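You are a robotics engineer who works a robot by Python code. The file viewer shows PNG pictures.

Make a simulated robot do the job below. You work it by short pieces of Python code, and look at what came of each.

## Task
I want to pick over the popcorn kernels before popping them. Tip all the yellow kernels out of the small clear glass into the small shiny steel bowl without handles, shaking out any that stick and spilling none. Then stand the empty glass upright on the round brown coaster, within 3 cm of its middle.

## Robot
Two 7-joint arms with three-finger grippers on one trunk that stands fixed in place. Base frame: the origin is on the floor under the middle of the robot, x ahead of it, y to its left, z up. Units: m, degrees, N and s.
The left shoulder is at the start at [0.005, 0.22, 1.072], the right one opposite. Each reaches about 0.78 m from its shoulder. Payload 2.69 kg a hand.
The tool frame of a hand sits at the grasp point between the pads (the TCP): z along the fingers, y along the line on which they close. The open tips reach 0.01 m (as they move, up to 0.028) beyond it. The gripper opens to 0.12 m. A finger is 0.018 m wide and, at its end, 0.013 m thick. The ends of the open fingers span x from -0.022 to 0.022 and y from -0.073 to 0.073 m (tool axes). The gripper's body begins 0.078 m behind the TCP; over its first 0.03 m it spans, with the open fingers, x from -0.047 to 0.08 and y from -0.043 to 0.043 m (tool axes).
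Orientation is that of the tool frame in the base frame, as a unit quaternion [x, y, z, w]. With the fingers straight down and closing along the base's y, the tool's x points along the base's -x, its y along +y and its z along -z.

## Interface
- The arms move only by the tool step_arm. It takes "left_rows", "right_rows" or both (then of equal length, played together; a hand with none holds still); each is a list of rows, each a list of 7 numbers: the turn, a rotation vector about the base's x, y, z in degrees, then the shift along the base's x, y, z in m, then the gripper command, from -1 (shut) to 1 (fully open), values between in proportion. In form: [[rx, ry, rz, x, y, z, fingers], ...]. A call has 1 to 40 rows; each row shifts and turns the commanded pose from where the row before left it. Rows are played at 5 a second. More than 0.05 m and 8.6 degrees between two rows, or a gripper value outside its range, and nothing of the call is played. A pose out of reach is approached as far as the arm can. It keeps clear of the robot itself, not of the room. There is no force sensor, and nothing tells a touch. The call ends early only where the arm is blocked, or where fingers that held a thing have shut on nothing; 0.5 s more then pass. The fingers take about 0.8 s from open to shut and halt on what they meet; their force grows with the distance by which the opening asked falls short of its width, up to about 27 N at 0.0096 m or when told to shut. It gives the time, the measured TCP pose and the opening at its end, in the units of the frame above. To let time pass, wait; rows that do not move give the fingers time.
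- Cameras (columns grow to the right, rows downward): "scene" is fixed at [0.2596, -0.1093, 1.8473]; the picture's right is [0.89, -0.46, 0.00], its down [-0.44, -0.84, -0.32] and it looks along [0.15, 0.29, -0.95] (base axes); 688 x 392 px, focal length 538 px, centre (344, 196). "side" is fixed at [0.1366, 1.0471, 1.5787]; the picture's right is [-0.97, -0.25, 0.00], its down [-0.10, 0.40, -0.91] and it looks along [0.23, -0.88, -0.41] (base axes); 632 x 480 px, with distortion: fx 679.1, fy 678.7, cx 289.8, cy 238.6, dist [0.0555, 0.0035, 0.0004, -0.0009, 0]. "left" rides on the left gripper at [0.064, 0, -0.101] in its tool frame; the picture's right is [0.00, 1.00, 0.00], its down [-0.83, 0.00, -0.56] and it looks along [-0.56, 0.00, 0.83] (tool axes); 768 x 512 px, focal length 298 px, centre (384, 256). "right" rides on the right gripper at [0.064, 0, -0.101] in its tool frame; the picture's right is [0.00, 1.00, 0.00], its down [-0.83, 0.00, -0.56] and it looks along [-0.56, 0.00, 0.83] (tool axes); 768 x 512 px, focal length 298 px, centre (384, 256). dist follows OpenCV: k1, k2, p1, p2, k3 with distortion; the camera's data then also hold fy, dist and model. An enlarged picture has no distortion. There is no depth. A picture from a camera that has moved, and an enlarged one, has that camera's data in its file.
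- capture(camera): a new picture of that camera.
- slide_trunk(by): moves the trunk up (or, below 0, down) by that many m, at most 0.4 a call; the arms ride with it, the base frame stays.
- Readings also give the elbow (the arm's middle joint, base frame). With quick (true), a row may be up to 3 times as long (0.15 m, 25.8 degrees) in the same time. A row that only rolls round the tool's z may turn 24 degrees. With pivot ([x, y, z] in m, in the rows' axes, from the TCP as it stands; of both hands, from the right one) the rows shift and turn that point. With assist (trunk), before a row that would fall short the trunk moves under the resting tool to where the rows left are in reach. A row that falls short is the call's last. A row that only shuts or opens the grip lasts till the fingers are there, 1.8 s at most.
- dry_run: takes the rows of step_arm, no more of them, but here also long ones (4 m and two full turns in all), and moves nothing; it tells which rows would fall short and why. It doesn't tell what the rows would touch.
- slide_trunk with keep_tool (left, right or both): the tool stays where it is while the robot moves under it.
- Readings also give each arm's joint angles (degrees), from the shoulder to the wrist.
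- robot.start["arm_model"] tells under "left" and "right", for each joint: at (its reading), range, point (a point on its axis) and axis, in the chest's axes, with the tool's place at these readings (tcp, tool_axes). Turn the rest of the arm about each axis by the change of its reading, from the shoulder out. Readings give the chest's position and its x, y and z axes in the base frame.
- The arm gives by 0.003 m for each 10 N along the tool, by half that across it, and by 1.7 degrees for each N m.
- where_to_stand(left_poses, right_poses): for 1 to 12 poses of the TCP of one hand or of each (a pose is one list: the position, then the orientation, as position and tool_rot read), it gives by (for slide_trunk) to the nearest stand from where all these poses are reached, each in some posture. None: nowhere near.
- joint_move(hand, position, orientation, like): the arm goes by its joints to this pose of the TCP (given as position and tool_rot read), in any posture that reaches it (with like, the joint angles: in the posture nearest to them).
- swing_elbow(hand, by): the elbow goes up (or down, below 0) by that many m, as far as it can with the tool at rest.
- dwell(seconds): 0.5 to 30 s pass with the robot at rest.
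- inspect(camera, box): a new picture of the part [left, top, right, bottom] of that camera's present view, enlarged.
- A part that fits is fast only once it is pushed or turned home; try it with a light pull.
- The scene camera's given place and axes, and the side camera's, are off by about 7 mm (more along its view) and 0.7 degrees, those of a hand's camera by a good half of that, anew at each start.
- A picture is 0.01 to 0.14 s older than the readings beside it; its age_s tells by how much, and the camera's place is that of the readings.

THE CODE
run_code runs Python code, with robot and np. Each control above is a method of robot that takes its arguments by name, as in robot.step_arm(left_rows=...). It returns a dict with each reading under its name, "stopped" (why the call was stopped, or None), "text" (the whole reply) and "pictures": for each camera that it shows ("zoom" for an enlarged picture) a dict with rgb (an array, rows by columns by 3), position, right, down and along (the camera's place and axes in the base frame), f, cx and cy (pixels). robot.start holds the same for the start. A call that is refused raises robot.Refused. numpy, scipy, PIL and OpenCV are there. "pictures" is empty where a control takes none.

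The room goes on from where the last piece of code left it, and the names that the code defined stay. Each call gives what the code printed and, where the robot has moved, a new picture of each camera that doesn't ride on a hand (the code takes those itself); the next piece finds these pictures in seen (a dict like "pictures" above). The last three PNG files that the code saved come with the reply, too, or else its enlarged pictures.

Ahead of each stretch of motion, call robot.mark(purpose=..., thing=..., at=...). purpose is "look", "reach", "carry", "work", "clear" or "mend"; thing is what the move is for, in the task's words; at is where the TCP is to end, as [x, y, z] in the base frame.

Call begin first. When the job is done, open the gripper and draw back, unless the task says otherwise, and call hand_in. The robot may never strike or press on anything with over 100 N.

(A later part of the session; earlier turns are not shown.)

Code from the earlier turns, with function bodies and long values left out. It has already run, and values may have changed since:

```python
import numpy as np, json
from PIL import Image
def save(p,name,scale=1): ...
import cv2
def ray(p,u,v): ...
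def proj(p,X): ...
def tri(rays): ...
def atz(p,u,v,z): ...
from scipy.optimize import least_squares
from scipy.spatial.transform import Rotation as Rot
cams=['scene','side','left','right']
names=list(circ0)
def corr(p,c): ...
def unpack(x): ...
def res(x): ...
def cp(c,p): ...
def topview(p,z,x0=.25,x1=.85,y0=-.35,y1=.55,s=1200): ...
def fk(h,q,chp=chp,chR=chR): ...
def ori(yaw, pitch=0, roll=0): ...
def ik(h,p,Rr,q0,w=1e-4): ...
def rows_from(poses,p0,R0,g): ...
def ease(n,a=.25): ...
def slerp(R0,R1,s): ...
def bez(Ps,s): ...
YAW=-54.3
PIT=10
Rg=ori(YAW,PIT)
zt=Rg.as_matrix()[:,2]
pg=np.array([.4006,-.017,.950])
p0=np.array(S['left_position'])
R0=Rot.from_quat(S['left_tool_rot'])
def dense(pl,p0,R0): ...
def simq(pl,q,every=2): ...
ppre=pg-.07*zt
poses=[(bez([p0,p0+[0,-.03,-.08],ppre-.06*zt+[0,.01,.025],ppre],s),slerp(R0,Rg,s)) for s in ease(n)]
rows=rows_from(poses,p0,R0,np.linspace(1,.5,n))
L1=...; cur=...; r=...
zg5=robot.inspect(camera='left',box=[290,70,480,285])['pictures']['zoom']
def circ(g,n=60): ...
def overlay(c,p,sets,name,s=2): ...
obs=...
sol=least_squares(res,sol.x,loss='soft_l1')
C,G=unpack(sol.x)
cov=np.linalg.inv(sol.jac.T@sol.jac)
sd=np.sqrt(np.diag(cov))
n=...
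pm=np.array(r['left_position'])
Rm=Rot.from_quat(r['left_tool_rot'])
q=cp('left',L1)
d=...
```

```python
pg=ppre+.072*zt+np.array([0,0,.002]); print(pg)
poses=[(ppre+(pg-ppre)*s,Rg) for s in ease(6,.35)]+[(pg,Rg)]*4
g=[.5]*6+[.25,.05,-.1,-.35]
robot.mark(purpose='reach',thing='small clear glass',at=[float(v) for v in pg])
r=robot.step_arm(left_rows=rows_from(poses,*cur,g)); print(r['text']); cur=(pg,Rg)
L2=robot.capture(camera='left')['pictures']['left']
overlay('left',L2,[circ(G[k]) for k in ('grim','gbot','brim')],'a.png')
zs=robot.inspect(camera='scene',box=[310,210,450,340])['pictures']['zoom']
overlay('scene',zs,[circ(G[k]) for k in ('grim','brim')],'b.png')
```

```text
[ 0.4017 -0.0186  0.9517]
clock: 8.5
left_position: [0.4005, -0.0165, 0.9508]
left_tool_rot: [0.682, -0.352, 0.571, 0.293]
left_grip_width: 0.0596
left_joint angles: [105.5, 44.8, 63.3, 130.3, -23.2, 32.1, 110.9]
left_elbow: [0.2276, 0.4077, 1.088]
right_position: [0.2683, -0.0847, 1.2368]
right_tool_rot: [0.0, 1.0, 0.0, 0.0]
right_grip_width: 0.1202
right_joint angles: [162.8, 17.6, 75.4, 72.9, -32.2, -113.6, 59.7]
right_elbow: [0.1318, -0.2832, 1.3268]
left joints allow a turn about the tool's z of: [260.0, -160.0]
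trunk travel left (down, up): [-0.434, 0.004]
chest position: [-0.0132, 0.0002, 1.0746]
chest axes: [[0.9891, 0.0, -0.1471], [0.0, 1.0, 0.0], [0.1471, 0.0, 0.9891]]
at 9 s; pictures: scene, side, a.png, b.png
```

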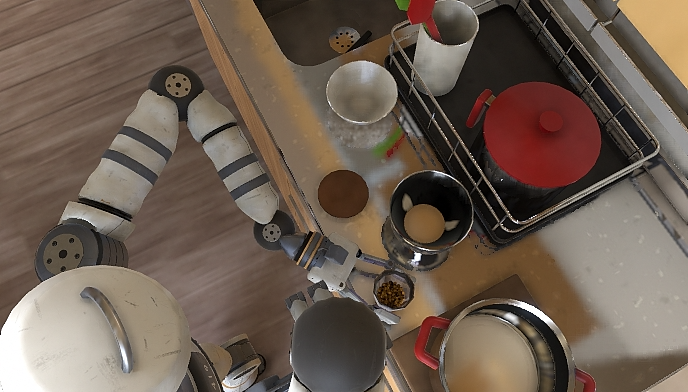

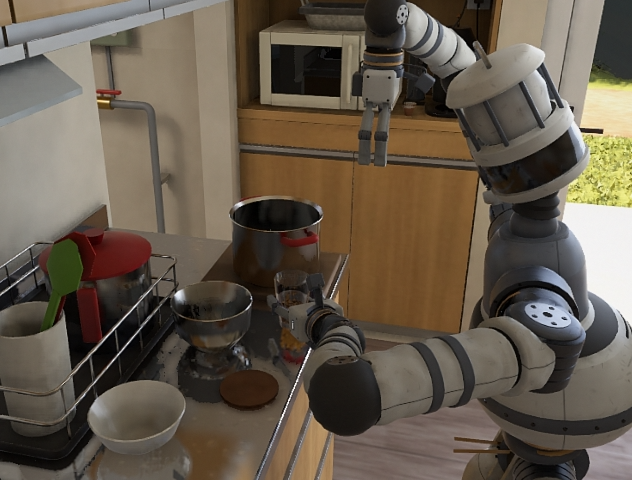

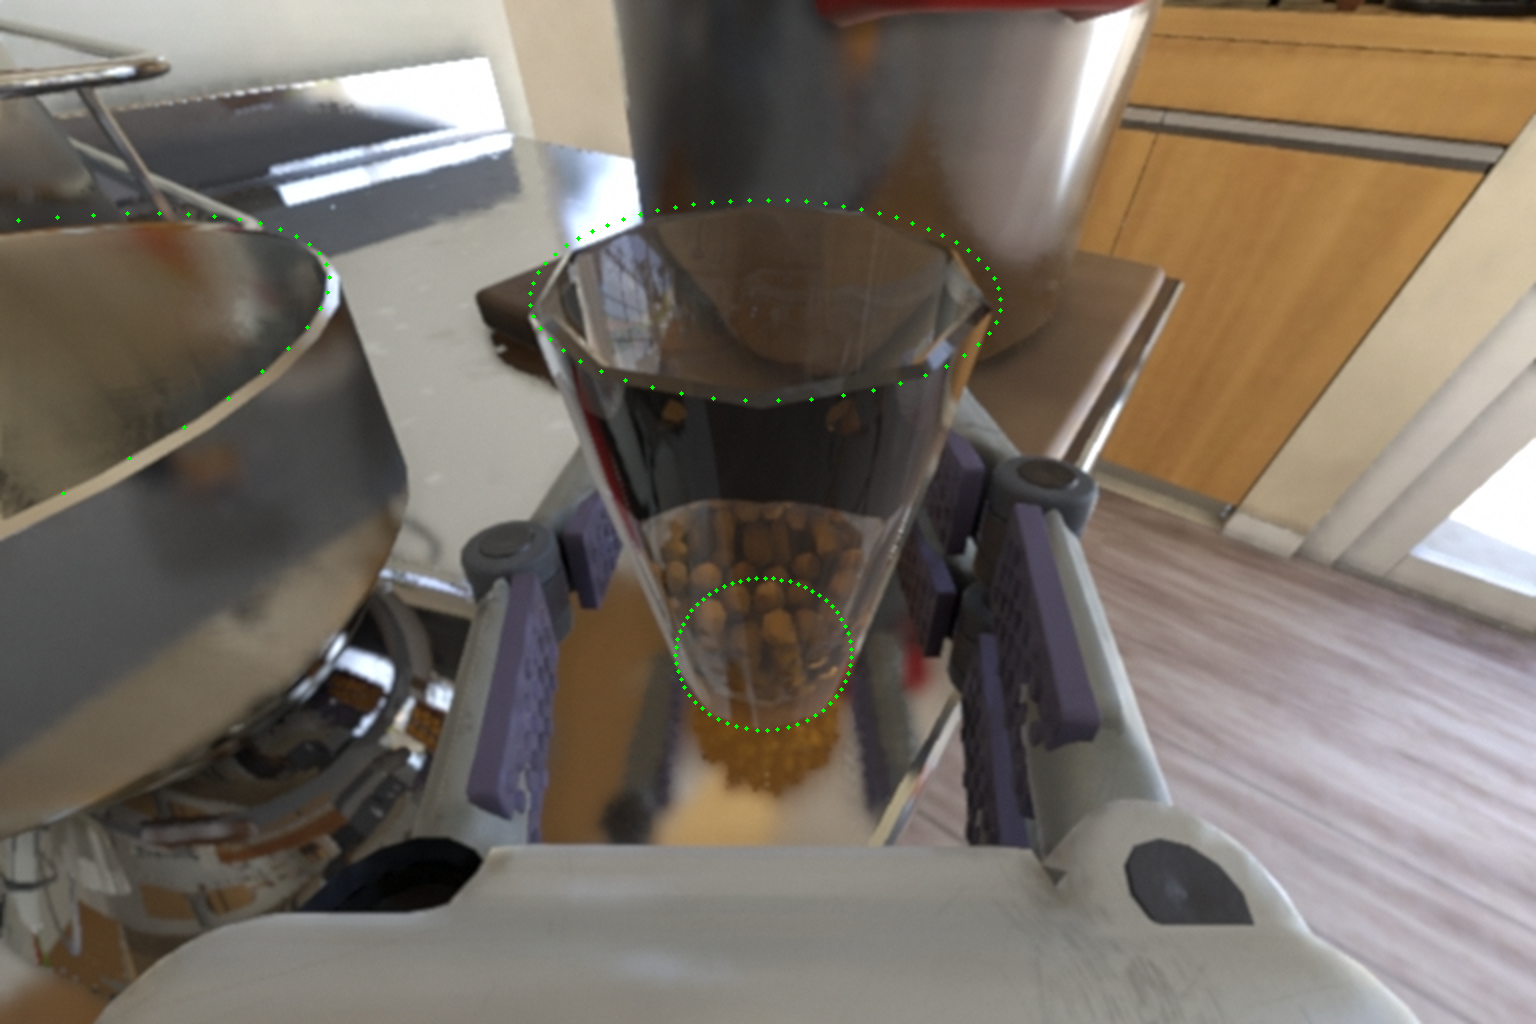

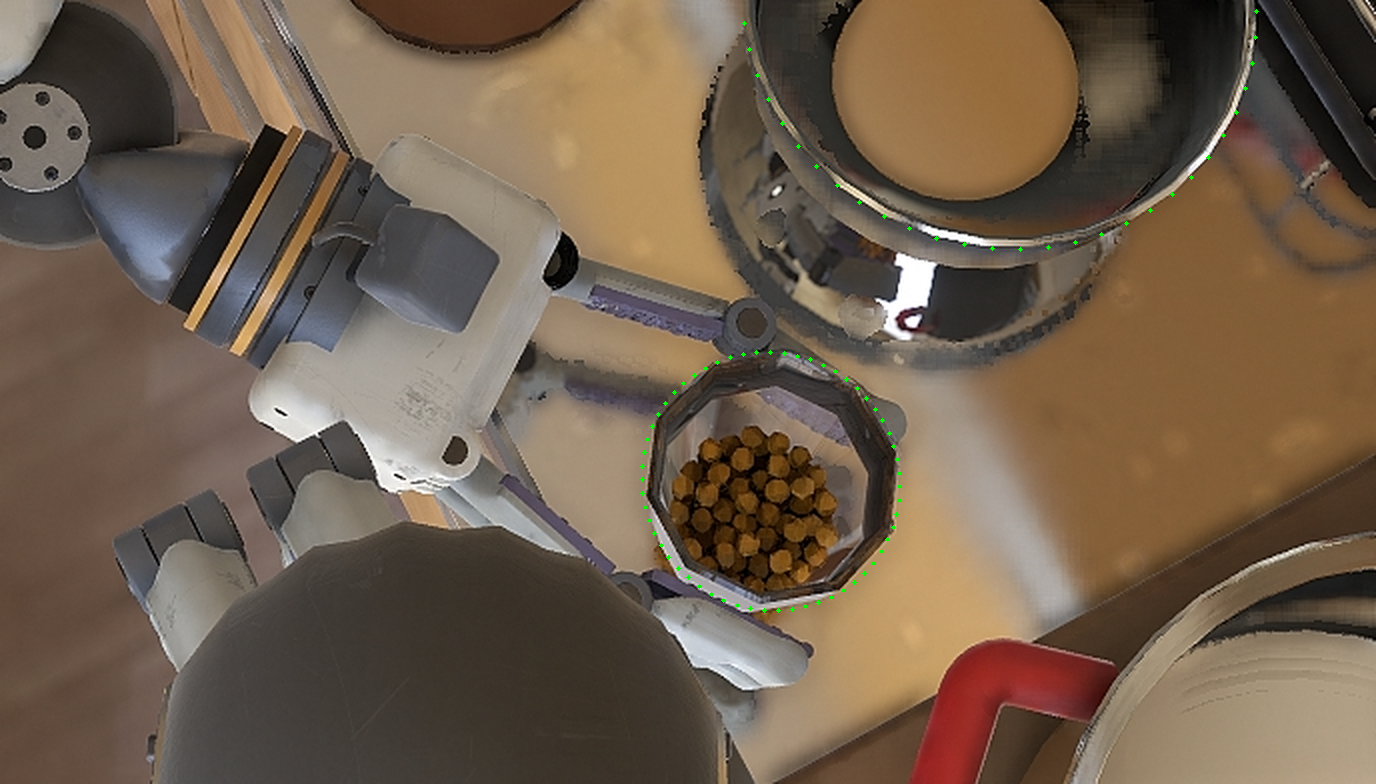

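```python
from scipy.interpolate import PchipInterpolator as PC
from scipy.spatial import cKDTree
GRIP=-.35
a_t=Rg.inv().apply([0,0,1]); rim_t=a_t*.049; base_t=-a_t*.0505
e1=np.array([0,1,0.]);e2=np.cross(a_t,e1)
def ring_t(h,rad,n=40):
    an=np.linspace(0,2*np.pi,n,endpoint=False); return a_t*h+rad*(np.outer(np.cos(an),e1)+np.outer(np.sin(an),e2))
glass_t=np.vstack([ring_t(h,np.interp(h,[-.0505,.02,.049],[.0231,.032,.0337])) for h in np.linspace(-.0505,.049,21)])
def box(x,y,z,s=.004): return np.stack(np.meshgrid(*[np.linspace(a,b,int(abs(b-a)/s)+2) for a,b in (x,y,z)]),-1).reshape(-1,3)
parts={'glass':glass_t,'thumb':np.vstack([box((-.01,.01),(-.044,-.03),(-.015,.027)),box((-.011,.011),(-.048,-.028),(-.078,-.012))]),
 'fing':box((-.023,.023),(.03,.048),(-.078,.027)),'body':box((-.047,.035),(-.045,.045),(-.22,-.078),.006),'cam':box((.03,.085),(-.02,.02),(-.13,-.088))}
B=G['brim'][:3].copy(); B[:2]=[.5265,.073]; B[2]=.984
bowl=np.vstack([circ([B[0],B[1],z,np.interp(z,[.9,.92,.948,.984],[.038,.052,.069,.072])],150) for z in np.linspace(.9,.984,22)])
pot=np.vstack([circ([*G['pot'][:2],z,.097],150) for z in np.linspace(.92,1.05,20)]+[box((.372,.45),(-.14,-.075),(1.02,1.045))])
Tb,Tp=cKDTree(bowl),cKDTree(pot)
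def clear(p,Rr): 
    o={k:round(float(Tb.query(Rr.apply(v)+p)[0].min()),3) for k,v in parts.items()}
    o['pot']=round(float(Tp.query(Rr.apply(np.vstack([glass_t,parts['fing']]))+p)[0].min()),3); return o
dpour=-Rg.as_matrix()[:,1]; uh=np.array([np.cos(np.radians(YAW)),np.sin(np.radians(YAW)),0])
def lip_off(Rr):
    a=Rr.apply(a_t); dn=np.array([0,0,-1.])+a*a[2]; dn/=np.linalg.norm(dn); return Rr.apply(rim_t)+.0325*dn
fh=PC([50,70,90,110,135,155],[.058,.040,.025,.017,.013,.013]); fd=PC([50,70,90,110,135,155],[-.026,-.022,-.022,-.022,-.024,-.028])
def pourpose(phi):
    Rr=ori(YAW,PIT,-phi); lip=B+dpour*fd(phi)+[0,0,fh(phi)]+uh*np.interp(phi,[50,90,135,155],[0,.002,.006,.016])
    return lip-lip_off(Rr),Rr
for phi in (50,60,70,80,90,100,110,120,135,150):
    p,Rr=pourpose(phi); print(phi,round(np.degrees(np.arccos(Rr.apply(a_t)[2]))),p,'mouth',Rr.apply(rim_t)+p-B,clear(p,Rr))
p50=pourpose(50)[0]
n=16
t=(np.arange(n)+.5)/n; v=np.minimum(np.minimum(1,t/.25),.3+.7*(1-t)/.3); ss=np.cumsum(v)/v.sum()
fphi=PC([0,.2,.5,1],[0,0,14,50])
lift=[(bez([pg,pg+[0,0,.07],p50-.04*dpour+[0,0,.012],p50],s),ori(YAW,PIT,-float(fphi(s)))) for s in ss]
for (p,Rr),s in zip(lift,ss): print(p,round(float(fphi(s)),1),clear(p,Rr))
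print(robot.dry_run(left_rows=rows_from(lift+[pourpose(f) for f in range(55,151,5)],*cur,GRIP))['text'])
```

```text
50 49 [0.4609 0.0201 1.0346] mouth [-0.0373 -0.0289  0.0826] {'glass': 0.02, 'thumb': 0.008, 'fing': 0.076, 'body': 0.038, 'cam': 0.073, 'pot': 0.043}
60 59 [0.4639 0.0202 1.0352] mouth [-0.0311 -0.025   0.0765] {'glass': 0.022, 'thumb': 0.004, 'fing': 0.078, 'body': 0.037, 'cam': 0.067, 'pot': 0.046}
70 69 [0.467  0.0204 1.0366] mouth [-0.0259 -0.0216  0.0703] {'glass': 0.024, 'thumb': 0.006, 'fing': 0.08, 'body': 0.035, 'cam': 0.063, 'pot': 0.046}
80 79 [0.4703 0.0211 1.0379] mouth [-0.0216 -0.0185  0.0636] {'glass': 0.025, 'thumb': 0.007, 'fing': 0.08, 'body': 0.031, 'cam': 0.058, 'pot': 0.045}
90 88 [0.4748 0.0229 1.04  ] mouth [-0.0174 -0.0152  0.0575] {'glass': 0.027, 'thumb': 0.008, 'fing': 0.081, 'body': 0.027, 'cam': 0.052, 'pot': 0.046}
100 98 [0.4805 0.0254 1.0432] mouth [-0.0131 -0.0119  0.0525] {'glass': 0.03, 'thumb': 0.01, 'fing': 0.081, 'body': 0.026, 'cam': 0.042, 'pot': 0.05}
110 108 [0.4869 0.029  1.0468] mouth [-0.0093 -0.0084  0.048 ] {'glass': 0.033, 'thumb': 0.014, 'fing': 0.081, 'body': 0.026, 'cam': 0.033, 'pot': 0.055}
120 117 [0.4934 0.0332 1.05  ] mouth [-0.0065 -0.0052  0.0437] {'glass': 0.037, 'thumb': 0.019, 'fing': 0.08, 'body': 0.027, 'cam': 0.026, 'pot': 0.062}
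135 131 [0.5023 0.0408 1.0537] mouth [-0.0048 -0.0007  0.0375] {'glass': 0.041, 'thumb': 0.027, 'fing': 0.077, 'body': 0.032, 'cam': 0.02, 'pot': 0.078}
150 144 [0.5118 0.0441 1.0557] mouth [-0.0043 -0.0021  0.0321] {'glass': 0.041, 'thumb': 0.037, 'fing': 0.069, 'body': 0.037, 'cam': 0.015, 'pot': 0.094}
[ 0.4018 -0.0186  0.9538] 0.0 {'glass': 0.05, 'thumb': 0.036, 'fing': 0.113, 'body': 0.059, 'cam': 0.086, 'pot': 0.029}
[ 0.4019 -0.0185  0.96  ] 0.0 {'glass': 0.05, 'thumb': 0.036, 'fing': 0.113, 'body': 0.06, 'cam': 0.087, 'pot': 0.025}
[ 0.4024 -0.0182  0.9697] 0.0 {'glass': 0.05, 'thumb': 0.034, 'fing': 0.112, 'body': 0.06, 'cam': 0.089, 'pot': 0.023}
[ 0.4038 -0.0174  0.9822] 0.0 {'glass': 0.05, 'thumb': 0.033, 'fing': 0.11, 'body': 0.06, 'cam': 0.093, 'pot': 0.02}
[ 0.4062 -0.016   0.9949] 0.5 {'glass': 0.049, 'thumb': 0.03, 'fing': 0.108, 'body': 0.059, 'cam': 0.097, 'pot': 0.009}
[ 0.4095 -0.014   1.0058] 3.6 {'glass': 0.047, 'thumb': 0.029, 'fing': 0.105, 'body': 0.058, 'cam': 0.1, 'pot': 0.009}
[ 0.4135 -0.0115  1.0151] 8.3 {'glass': 0.046, 'thumb': 0.029, 'fing': 0.103, 'body': 0.058, 'cam': 0.101, 'pot': 0.012}
[ 0.4183 -0.0085  1.0228] 13.3 {'glass': 0.044, 'thumb': 0.028, 'fing': 0.101, 'body': 0.057, 'cam': 0.1, 'pot': 0.016}
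[ 0.4238 -0.0051  1.0288] 17.9 {'glass': 0.041, 'thumb': 0.027, 'fing': 0.098, 'body': 0.056, 'cam': 0.1, 'pot': 0.019}
[ 0.4298 -0.0012  1.0332] 23.0 {'glass': 0.039, 'thumb': 0.025, 'fing': 0.095, 'body': 0.054, 'cam': 0.097, 'pot': 0.022}
[0.4363 0.0031 1.0361] 28.6 {'glass': 0.035, 'thumb': 0.022, 'fing': 0.092, 'body': 0.051, 'cam': 0.094, 'pot': 0.025}
[0.443  0.0076 1.0373] 34.3 {'glass': 0.032, 'thumb': 0.018, 'fing': 0.088, 'body': 0.048, 'cam': 0.09, 'pot': 0.029}
[0.4489 0.0116 1.0373] 39.4 {'glass': 0.028, 'thumb': 0.014, 'fing': 0.084, 'body': 0.045, 'cam': 0.085, 'pot': 0.033}
[0.454  0.0151 1.0366] 43.8 {'glass': 0.025, 'thumb': 0.011, 'fing': 0.081, 'body': 0.042, 'cam': 0.08, 'pot': 0.037}
[0.458  0.018  1.0356] 47.4 {'glass': 0.022, 'thumb': 0.009, 'fing': 0.078, 'body': 0.04, 'cam': 0.076, 'pot': 0.04}
[0.4609 0.0201 1.0346] 50.0 {'glass': 0.02, 'thumb': 0.008, 'fing': 0.076, 'body': 0.038, 'cam': 0.073, 'pot': 0.043}
every row is in reach
at 9 s; pictures: scene, side
```

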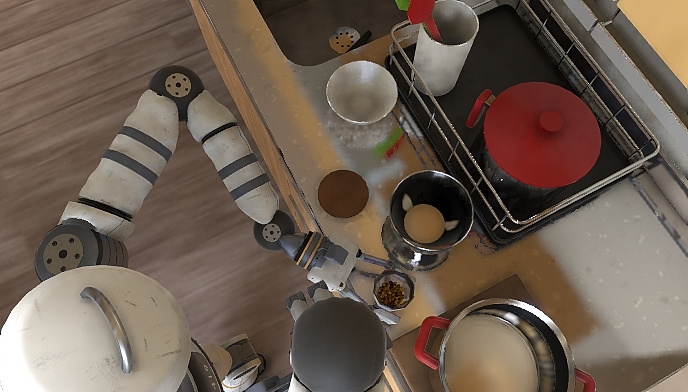

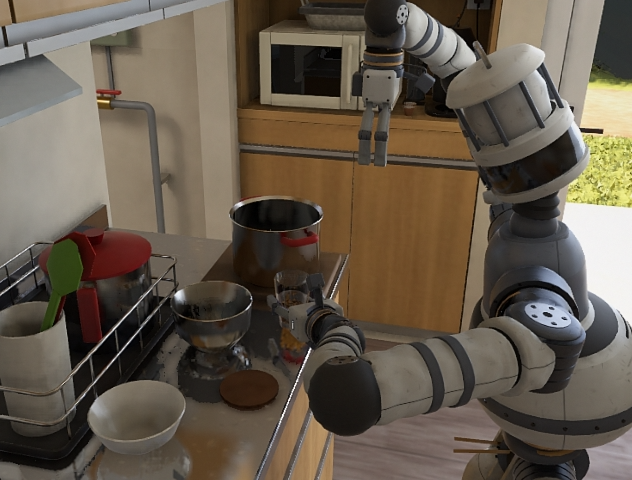

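```python
fh=PC([50,70,90,110,135,155],[.062,.046,.029,.018,.013,.013])
p50=pourpose(50)[0]
lift=[(bez([pg,pg+[0,.016,.07],p50-.04*dpour+[0,.018,.012],p50],s),ori(YAW,PIT,-float(fphi(s)))) for s in ss]
cl=[clear(*x) for x in lift+[pourpose(f) for f in range(55,151,5)]]
print({k:min(c[k] for c in cl) for k in cl[0]})
robot.mark(purpose='carry',thing='small clear glass with the kernels, to the steel bowl',at=[float(v) for v in p50])
r=robot.step_arm(left_rows=rows_from(lift,*cur,GRIP)); print(r['text']); cur=lift[-1]
def look():
    global pm,Rm
    c=robot.capture(camera='left'); L=c['pictures']['left']
    pm=np.array(r['left_position']);Rm=Rot.from_quat(r['left_tool_rot'])
    print('err',pm-cur[0],np.degrees((Rm*cur[1].inv()).as_rotvec()))
    return L,[Rm.apply(ring_t(.049,.0337))+pm,Rm.apply(ring_t(-.0505,.0231))+pm]
L3,gl=look()
overlay('left',L3,gl+[circ(G['brim'])],'a.png')
zs=robot.inspect(camera='scene',box=[350,160,490,300])['pictures']['zoom']
overlay('scene',zs,gl+[circ(G['brim'])],'b.png')
zr=robot.inspect(camera='right',box=[400,220,560,350])['pictures']['zoom']
overlay('right',zr,gl+[circ(G['brim'])],'c.png')
```

```text
{'glass': 0.023, 'thumb': 0.01, 'fing': 0.069, 'body': 0.027, 'cam': 0.015, 'pot': 0.017}
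clock: 12.2
left_position: [0.4601, 0.0207, 1.0384]
left_tool_rot: [0.766, -0.031, 0.394, 0.507]
left_grip_width: 0.0596
left_joint angles: [113.3, 51.5, 73.3, 120.3, 12.0, 12.5, 135.6]
left_elbow: [0.2008, 0.4304, 1.1142]
right_position: [0.2683, -0.0847, 1.2369]
right_tool_rot: [0.0, 1.0, 0.0, 0.001]
right_grip_width: 0.1202
right_joint angles: [162.8, 17.6, 75.4, 72.9, -32.2, -113.6, 59.7]
right_elbow: [0.1318, -0.2832, 1.3268]
left joints allow a turn about the tool's z of: [360.0, -110.0]
trunk travel left (down, up): [-0.434, 0.004]
chest position: [-0.0131, 0.0002, 1.0746]
chest axes: [[0.9891, 0.0, -0.1471], [0.0, 1.0, 0.0], [0.1471, 0.0, 0.9891]]
err [-0.0008  0.0006 -0.0002] [ 0.1813 -0.0748 -0.1955]
at 13 s; pictures: scene, side, a.png, b.png, c.png
```

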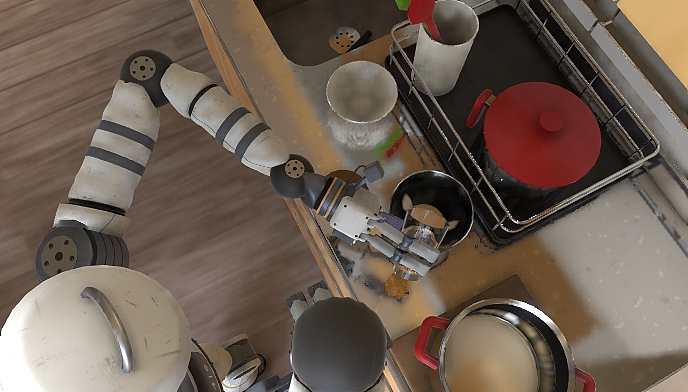

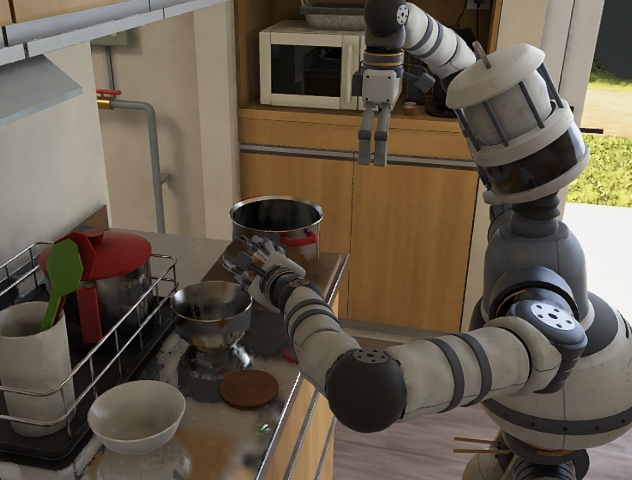

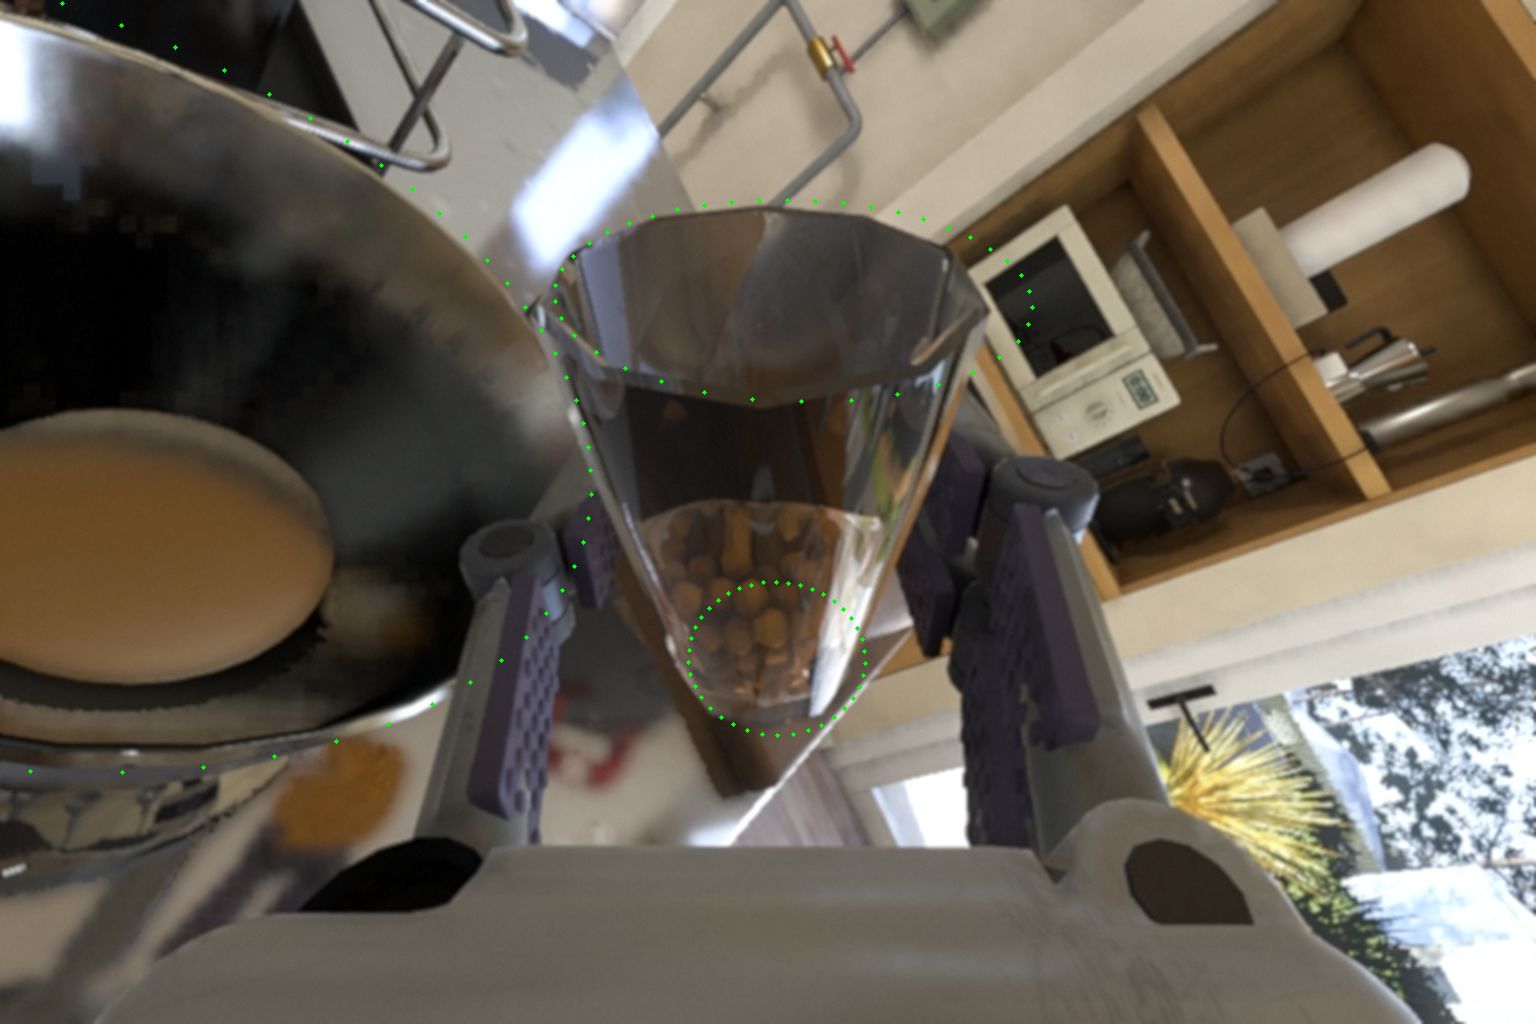

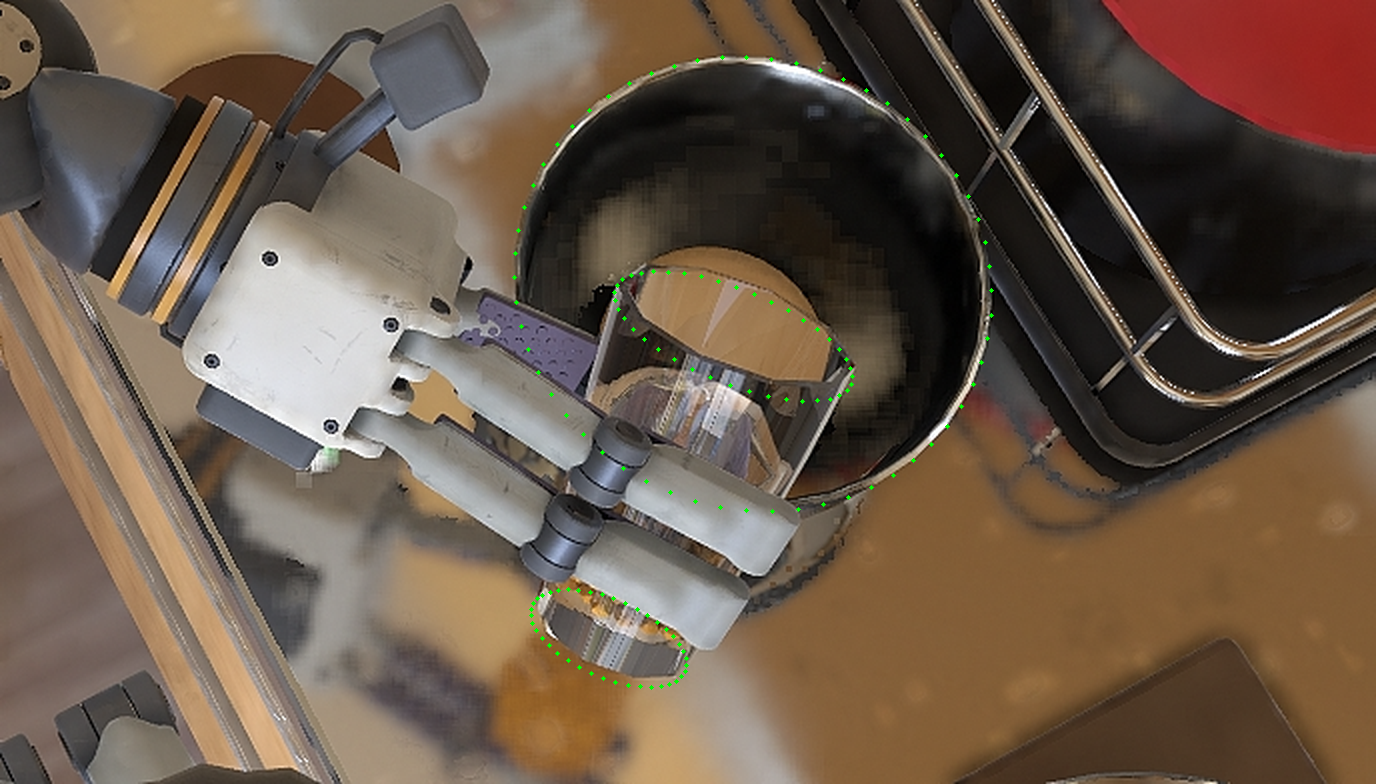

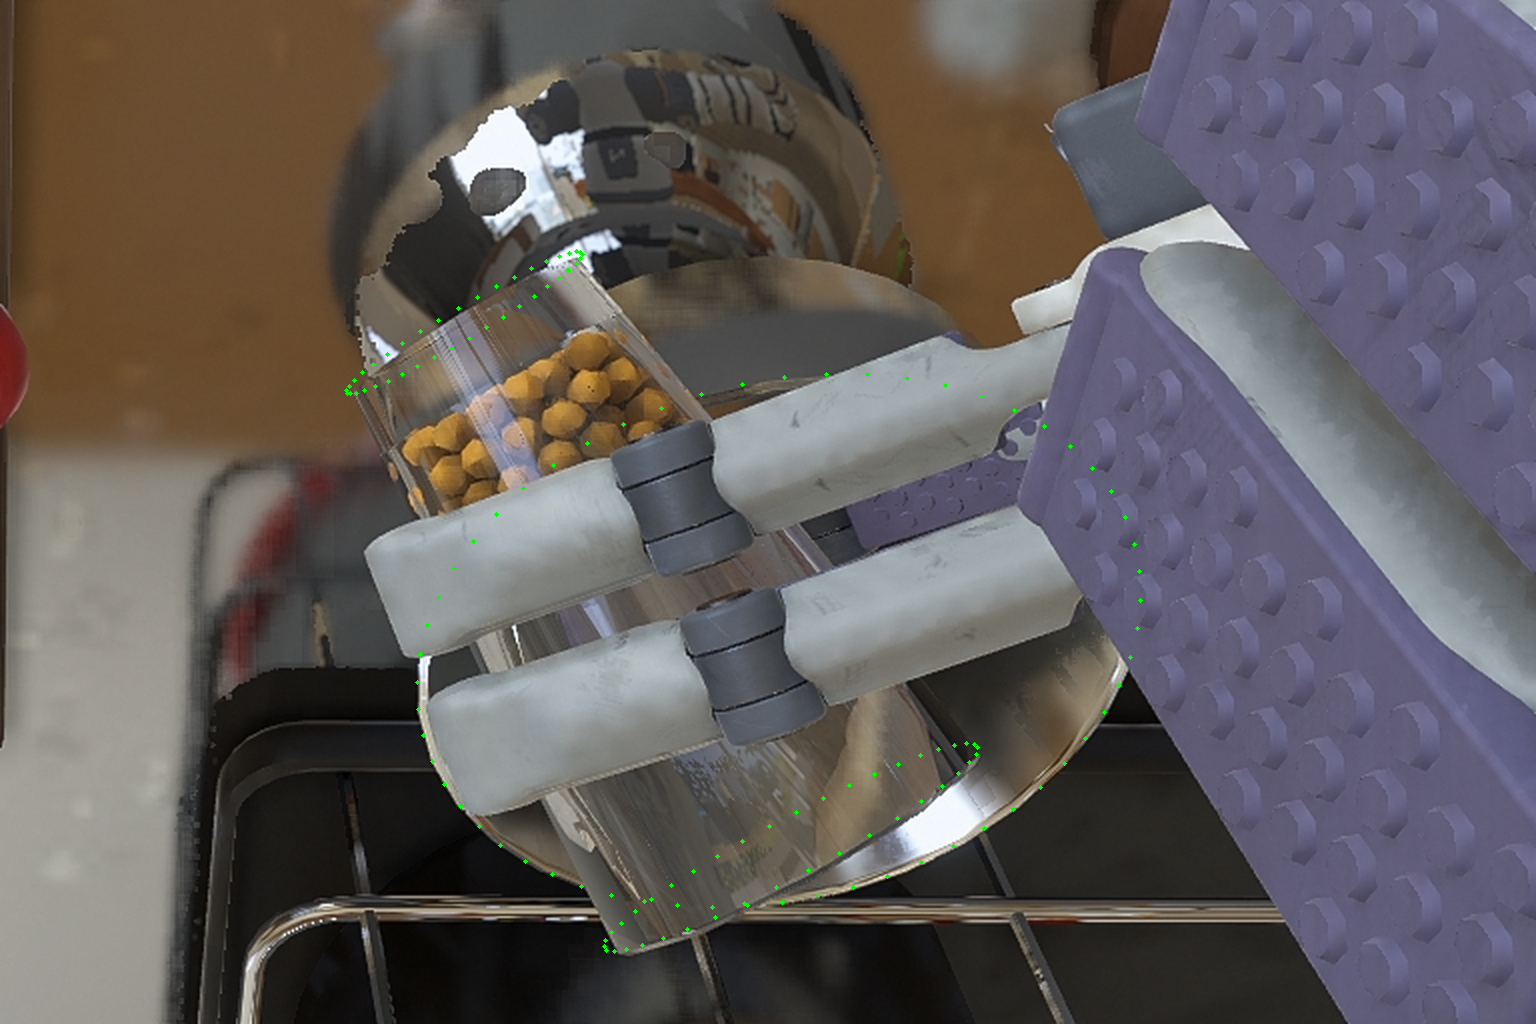

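```python
v=np.r_[1.5,3,4,4,3.5,3,2.5,2,[1.7]*24,2.2,2.8,3.4,3.6,3.6,3,2,1]
ph=50+np.cumsum(v)*85/v.sum(); print(len(ph),np.round(ph))
poses=[pourpose(f) for f in ph]
rows=rows_from(poses,*cur,GRIP)
d=robot.dry_run(left_rows=rows); print(d['text'])
if 'every row' in d['text']:
    robot.mark(purpose='work',thing='tip the yellow kernels into the small steel bowl',at=[float(v) for v in poses[-1][0]])
    r=robot.step_arm(left_rows=rows); print(r['text']); cur=poses[-1]
    L4,gl=look(); save(L4,'a.png',2)
    zs=robot.inspect(camera='scene',box=[350,160,490,300])['pictures']['zoom']; save(zs,'b.png',2)
    zr=robot.inspect(camera='right',box=[400,240,560,370])['pictures']['zoom']; save(zr,'c.png',2)
```

```text
40 [ 51.  54.  58.  62.  66.  69.  71.  73.  75.  77.  78.  80.  82.  83.  85.  87.  88.  90.  92.  93.  95.  97.  98. 100. 102. 104. 105. 107. 109.
 110. 112. 114. 116. 119. 122. 126. 129. 132. 134. 135.]
every row is in reach
clock: 21.4
left_position: [0.4994, 0.041, 1.0536]
left_tool_rot: [0.583, 0.495, -0.055, 0.642]
left_grip_width: 0.0596
left_joint angles: [101.5, 51.8, 90.3, 109.8, 75.8, 12.2, 152.2]
left_elbow: [0.2085, 0.4295, 1.0835]
right_position: [0.2683, -0.0847, 1.2368]
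right_tool_rot: [0.0, 1.0, 0.0, 0.0]
right_grip_width: 0.1202
right_joint angles: [163.0, 17.6, 75.4, 72.8, -32.2, -113.7, 59.8]
right_elbow: [0.1375, -0.2803, 1.3235]
left joints allow a turn about the tool's z of: [360.0, -30.0]
trunk travel left (down, up): [-0.434, 0.004]
chest position: [-0.0134, 0.0002, 1.0746]
chest axes: [[0.9887, 0.0, -0.1498], [0.0, 1.0, 0.0], [0.1498, 0.0, 0.9887]]
err [-0.0029  0.0002 -0.0001] [-0.3181  0.0508 -0.224 ]
at 21 s; pictures: scene, side, a.png, b.png, c.png
```

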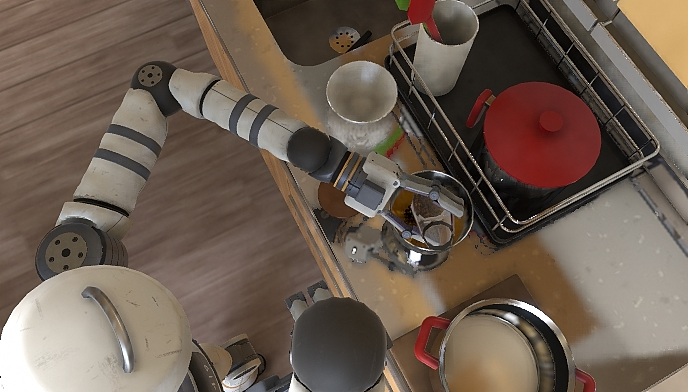

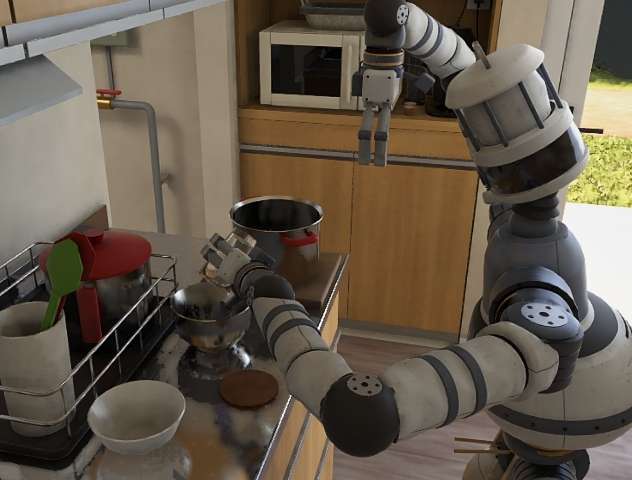

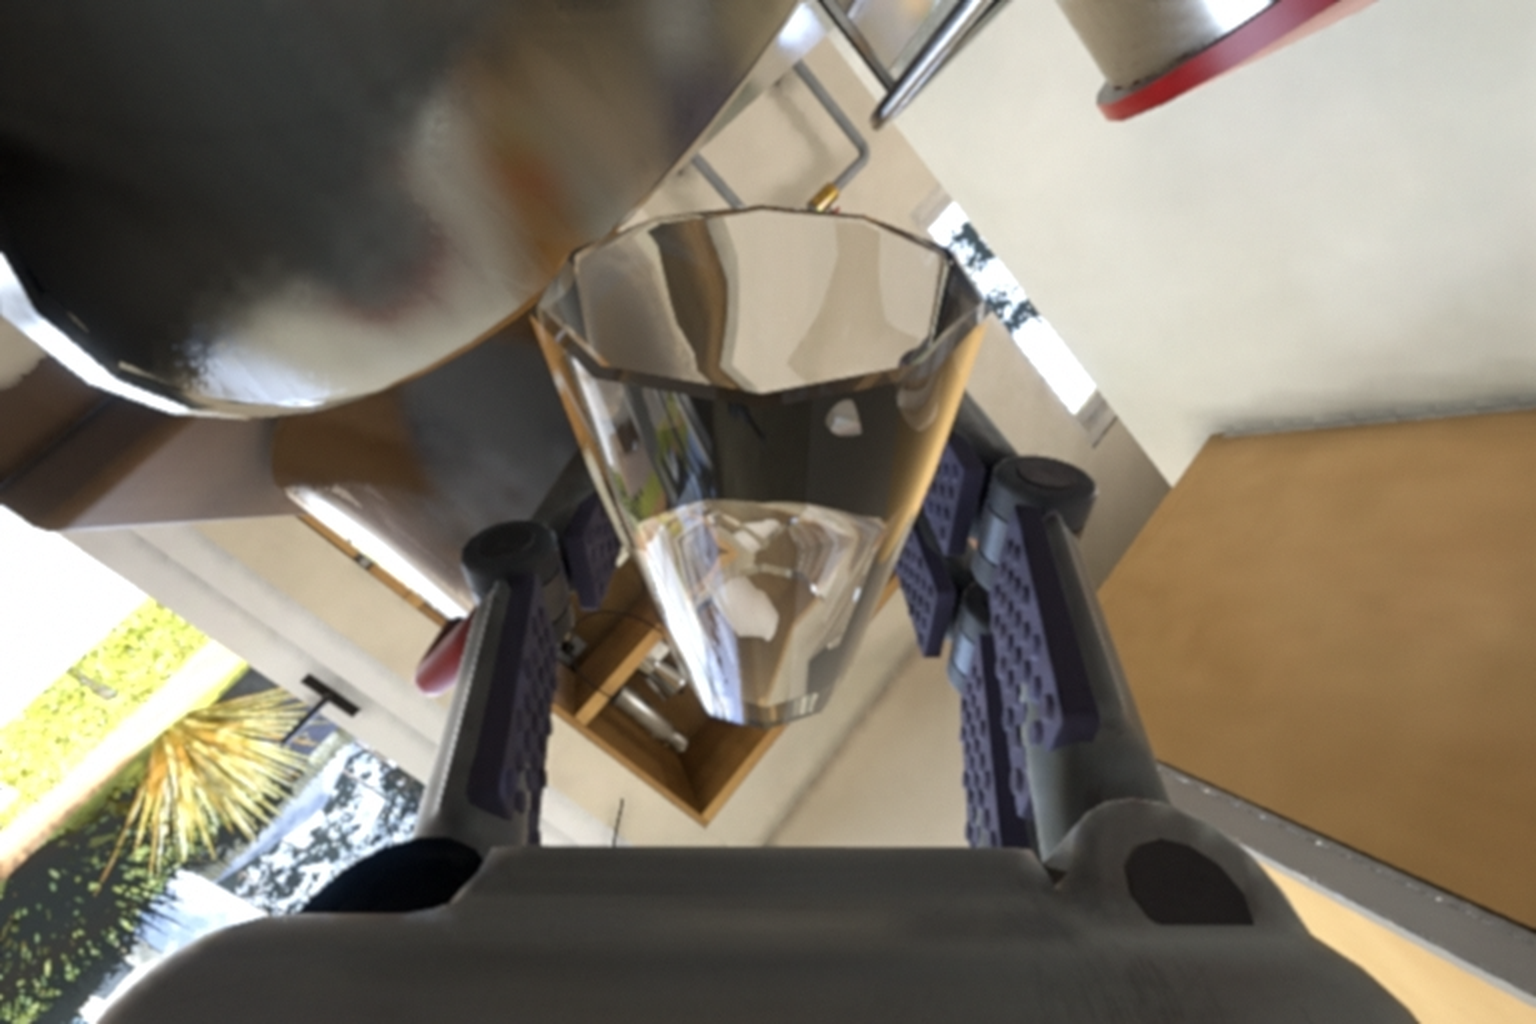

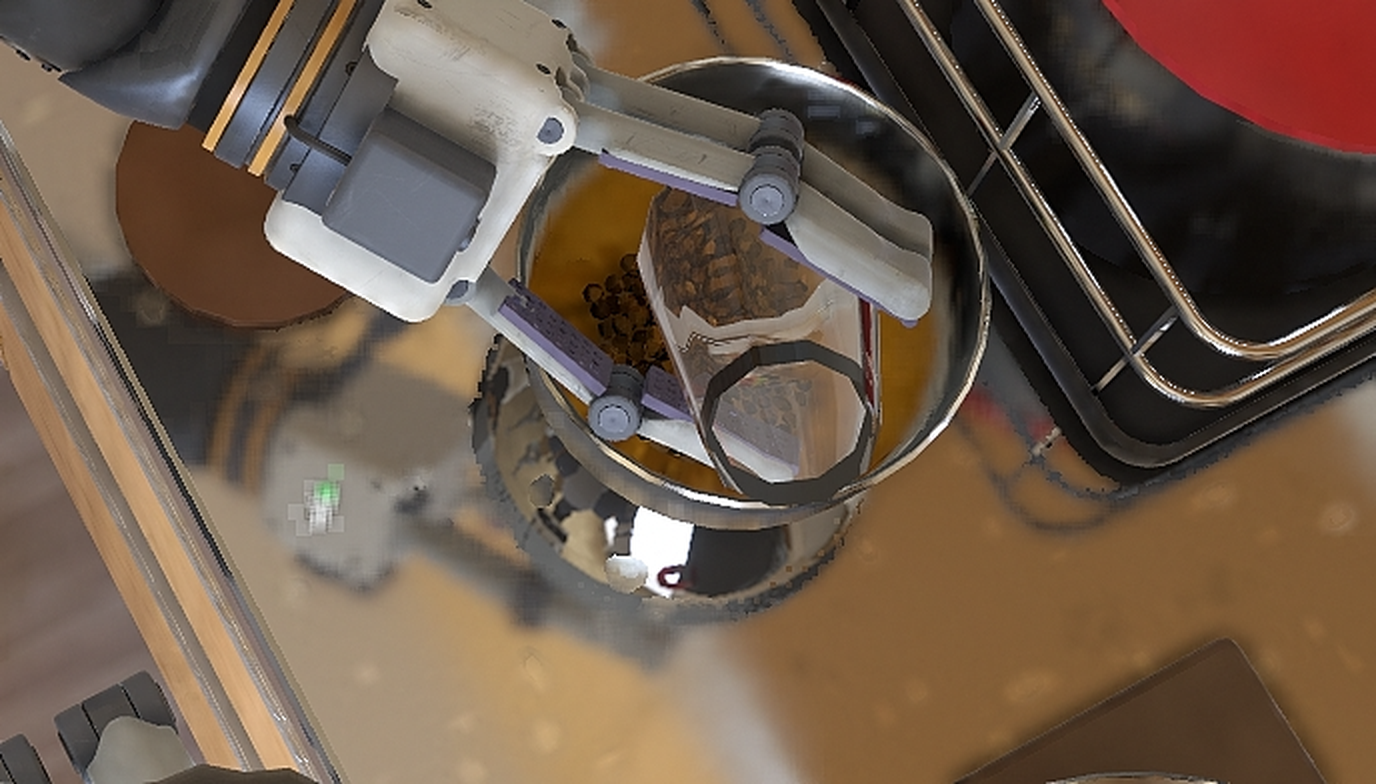

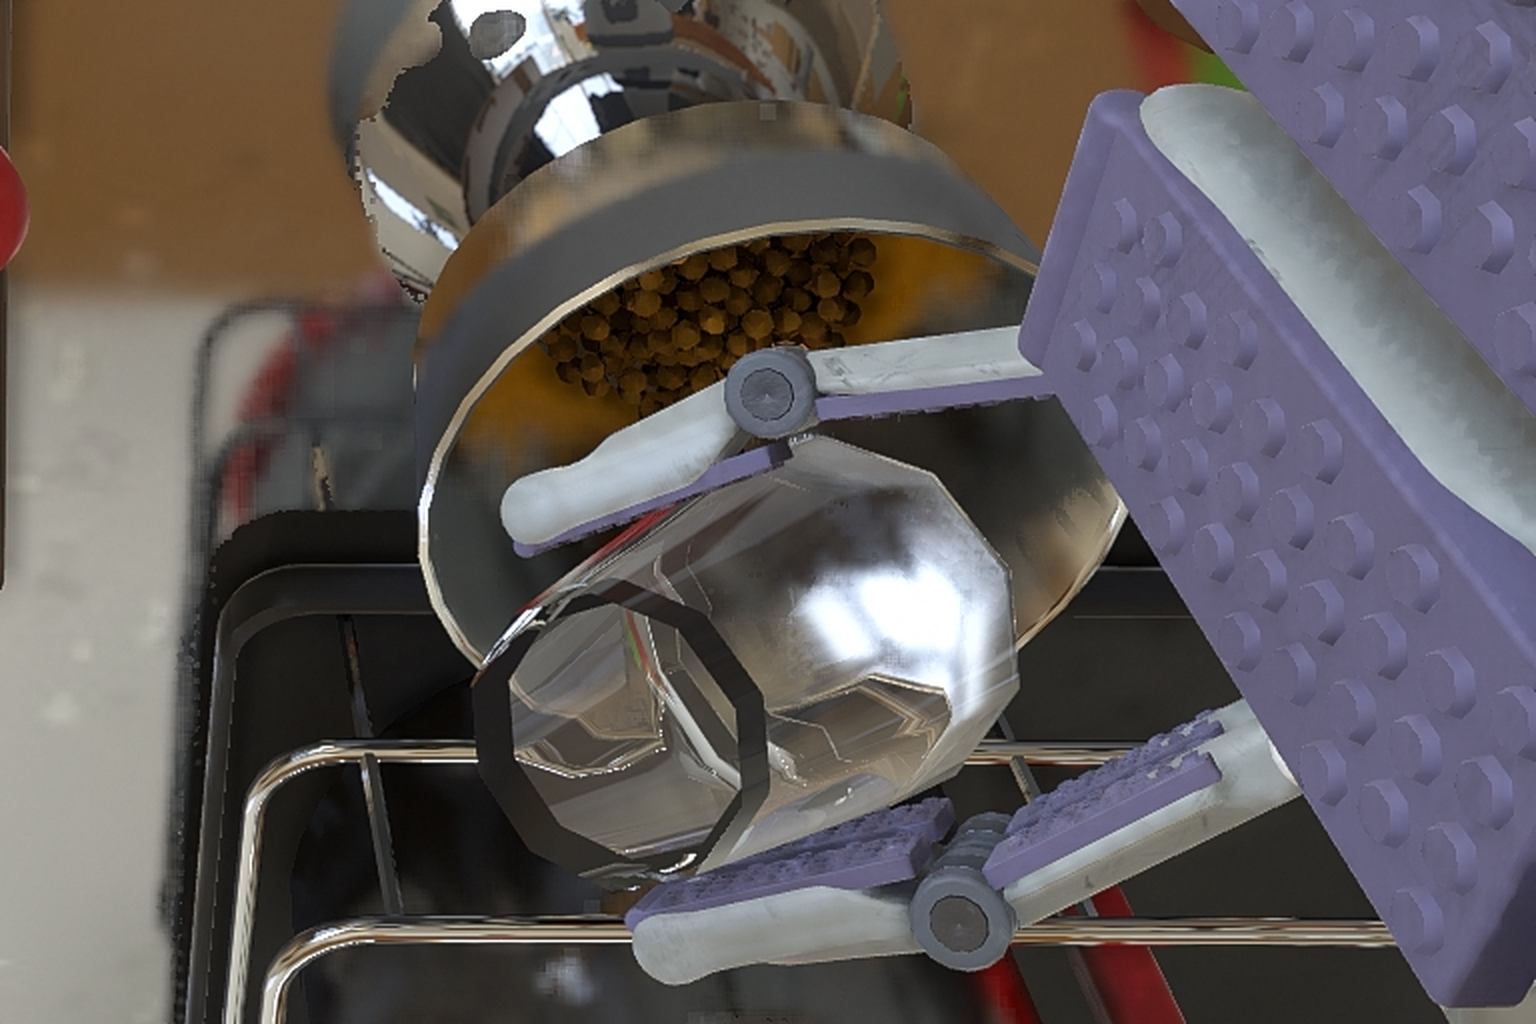

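```python
z=robot.inspect(camera='left',box=[290,200,480,370])['pictures']['zoom']; save(z,'a.png',2)
z=robot.inspect(camera='side',box=[185,215,275,300])['pictures']['zoom']; save(z,'b.png',2)
z=robot.inspect(camera='scene',box=[400,190,466,256])['pictures']['zoom']; save(z,'c.png',2)
```

```text
at 21 s; pictures: a.png, b.png, c.png
```

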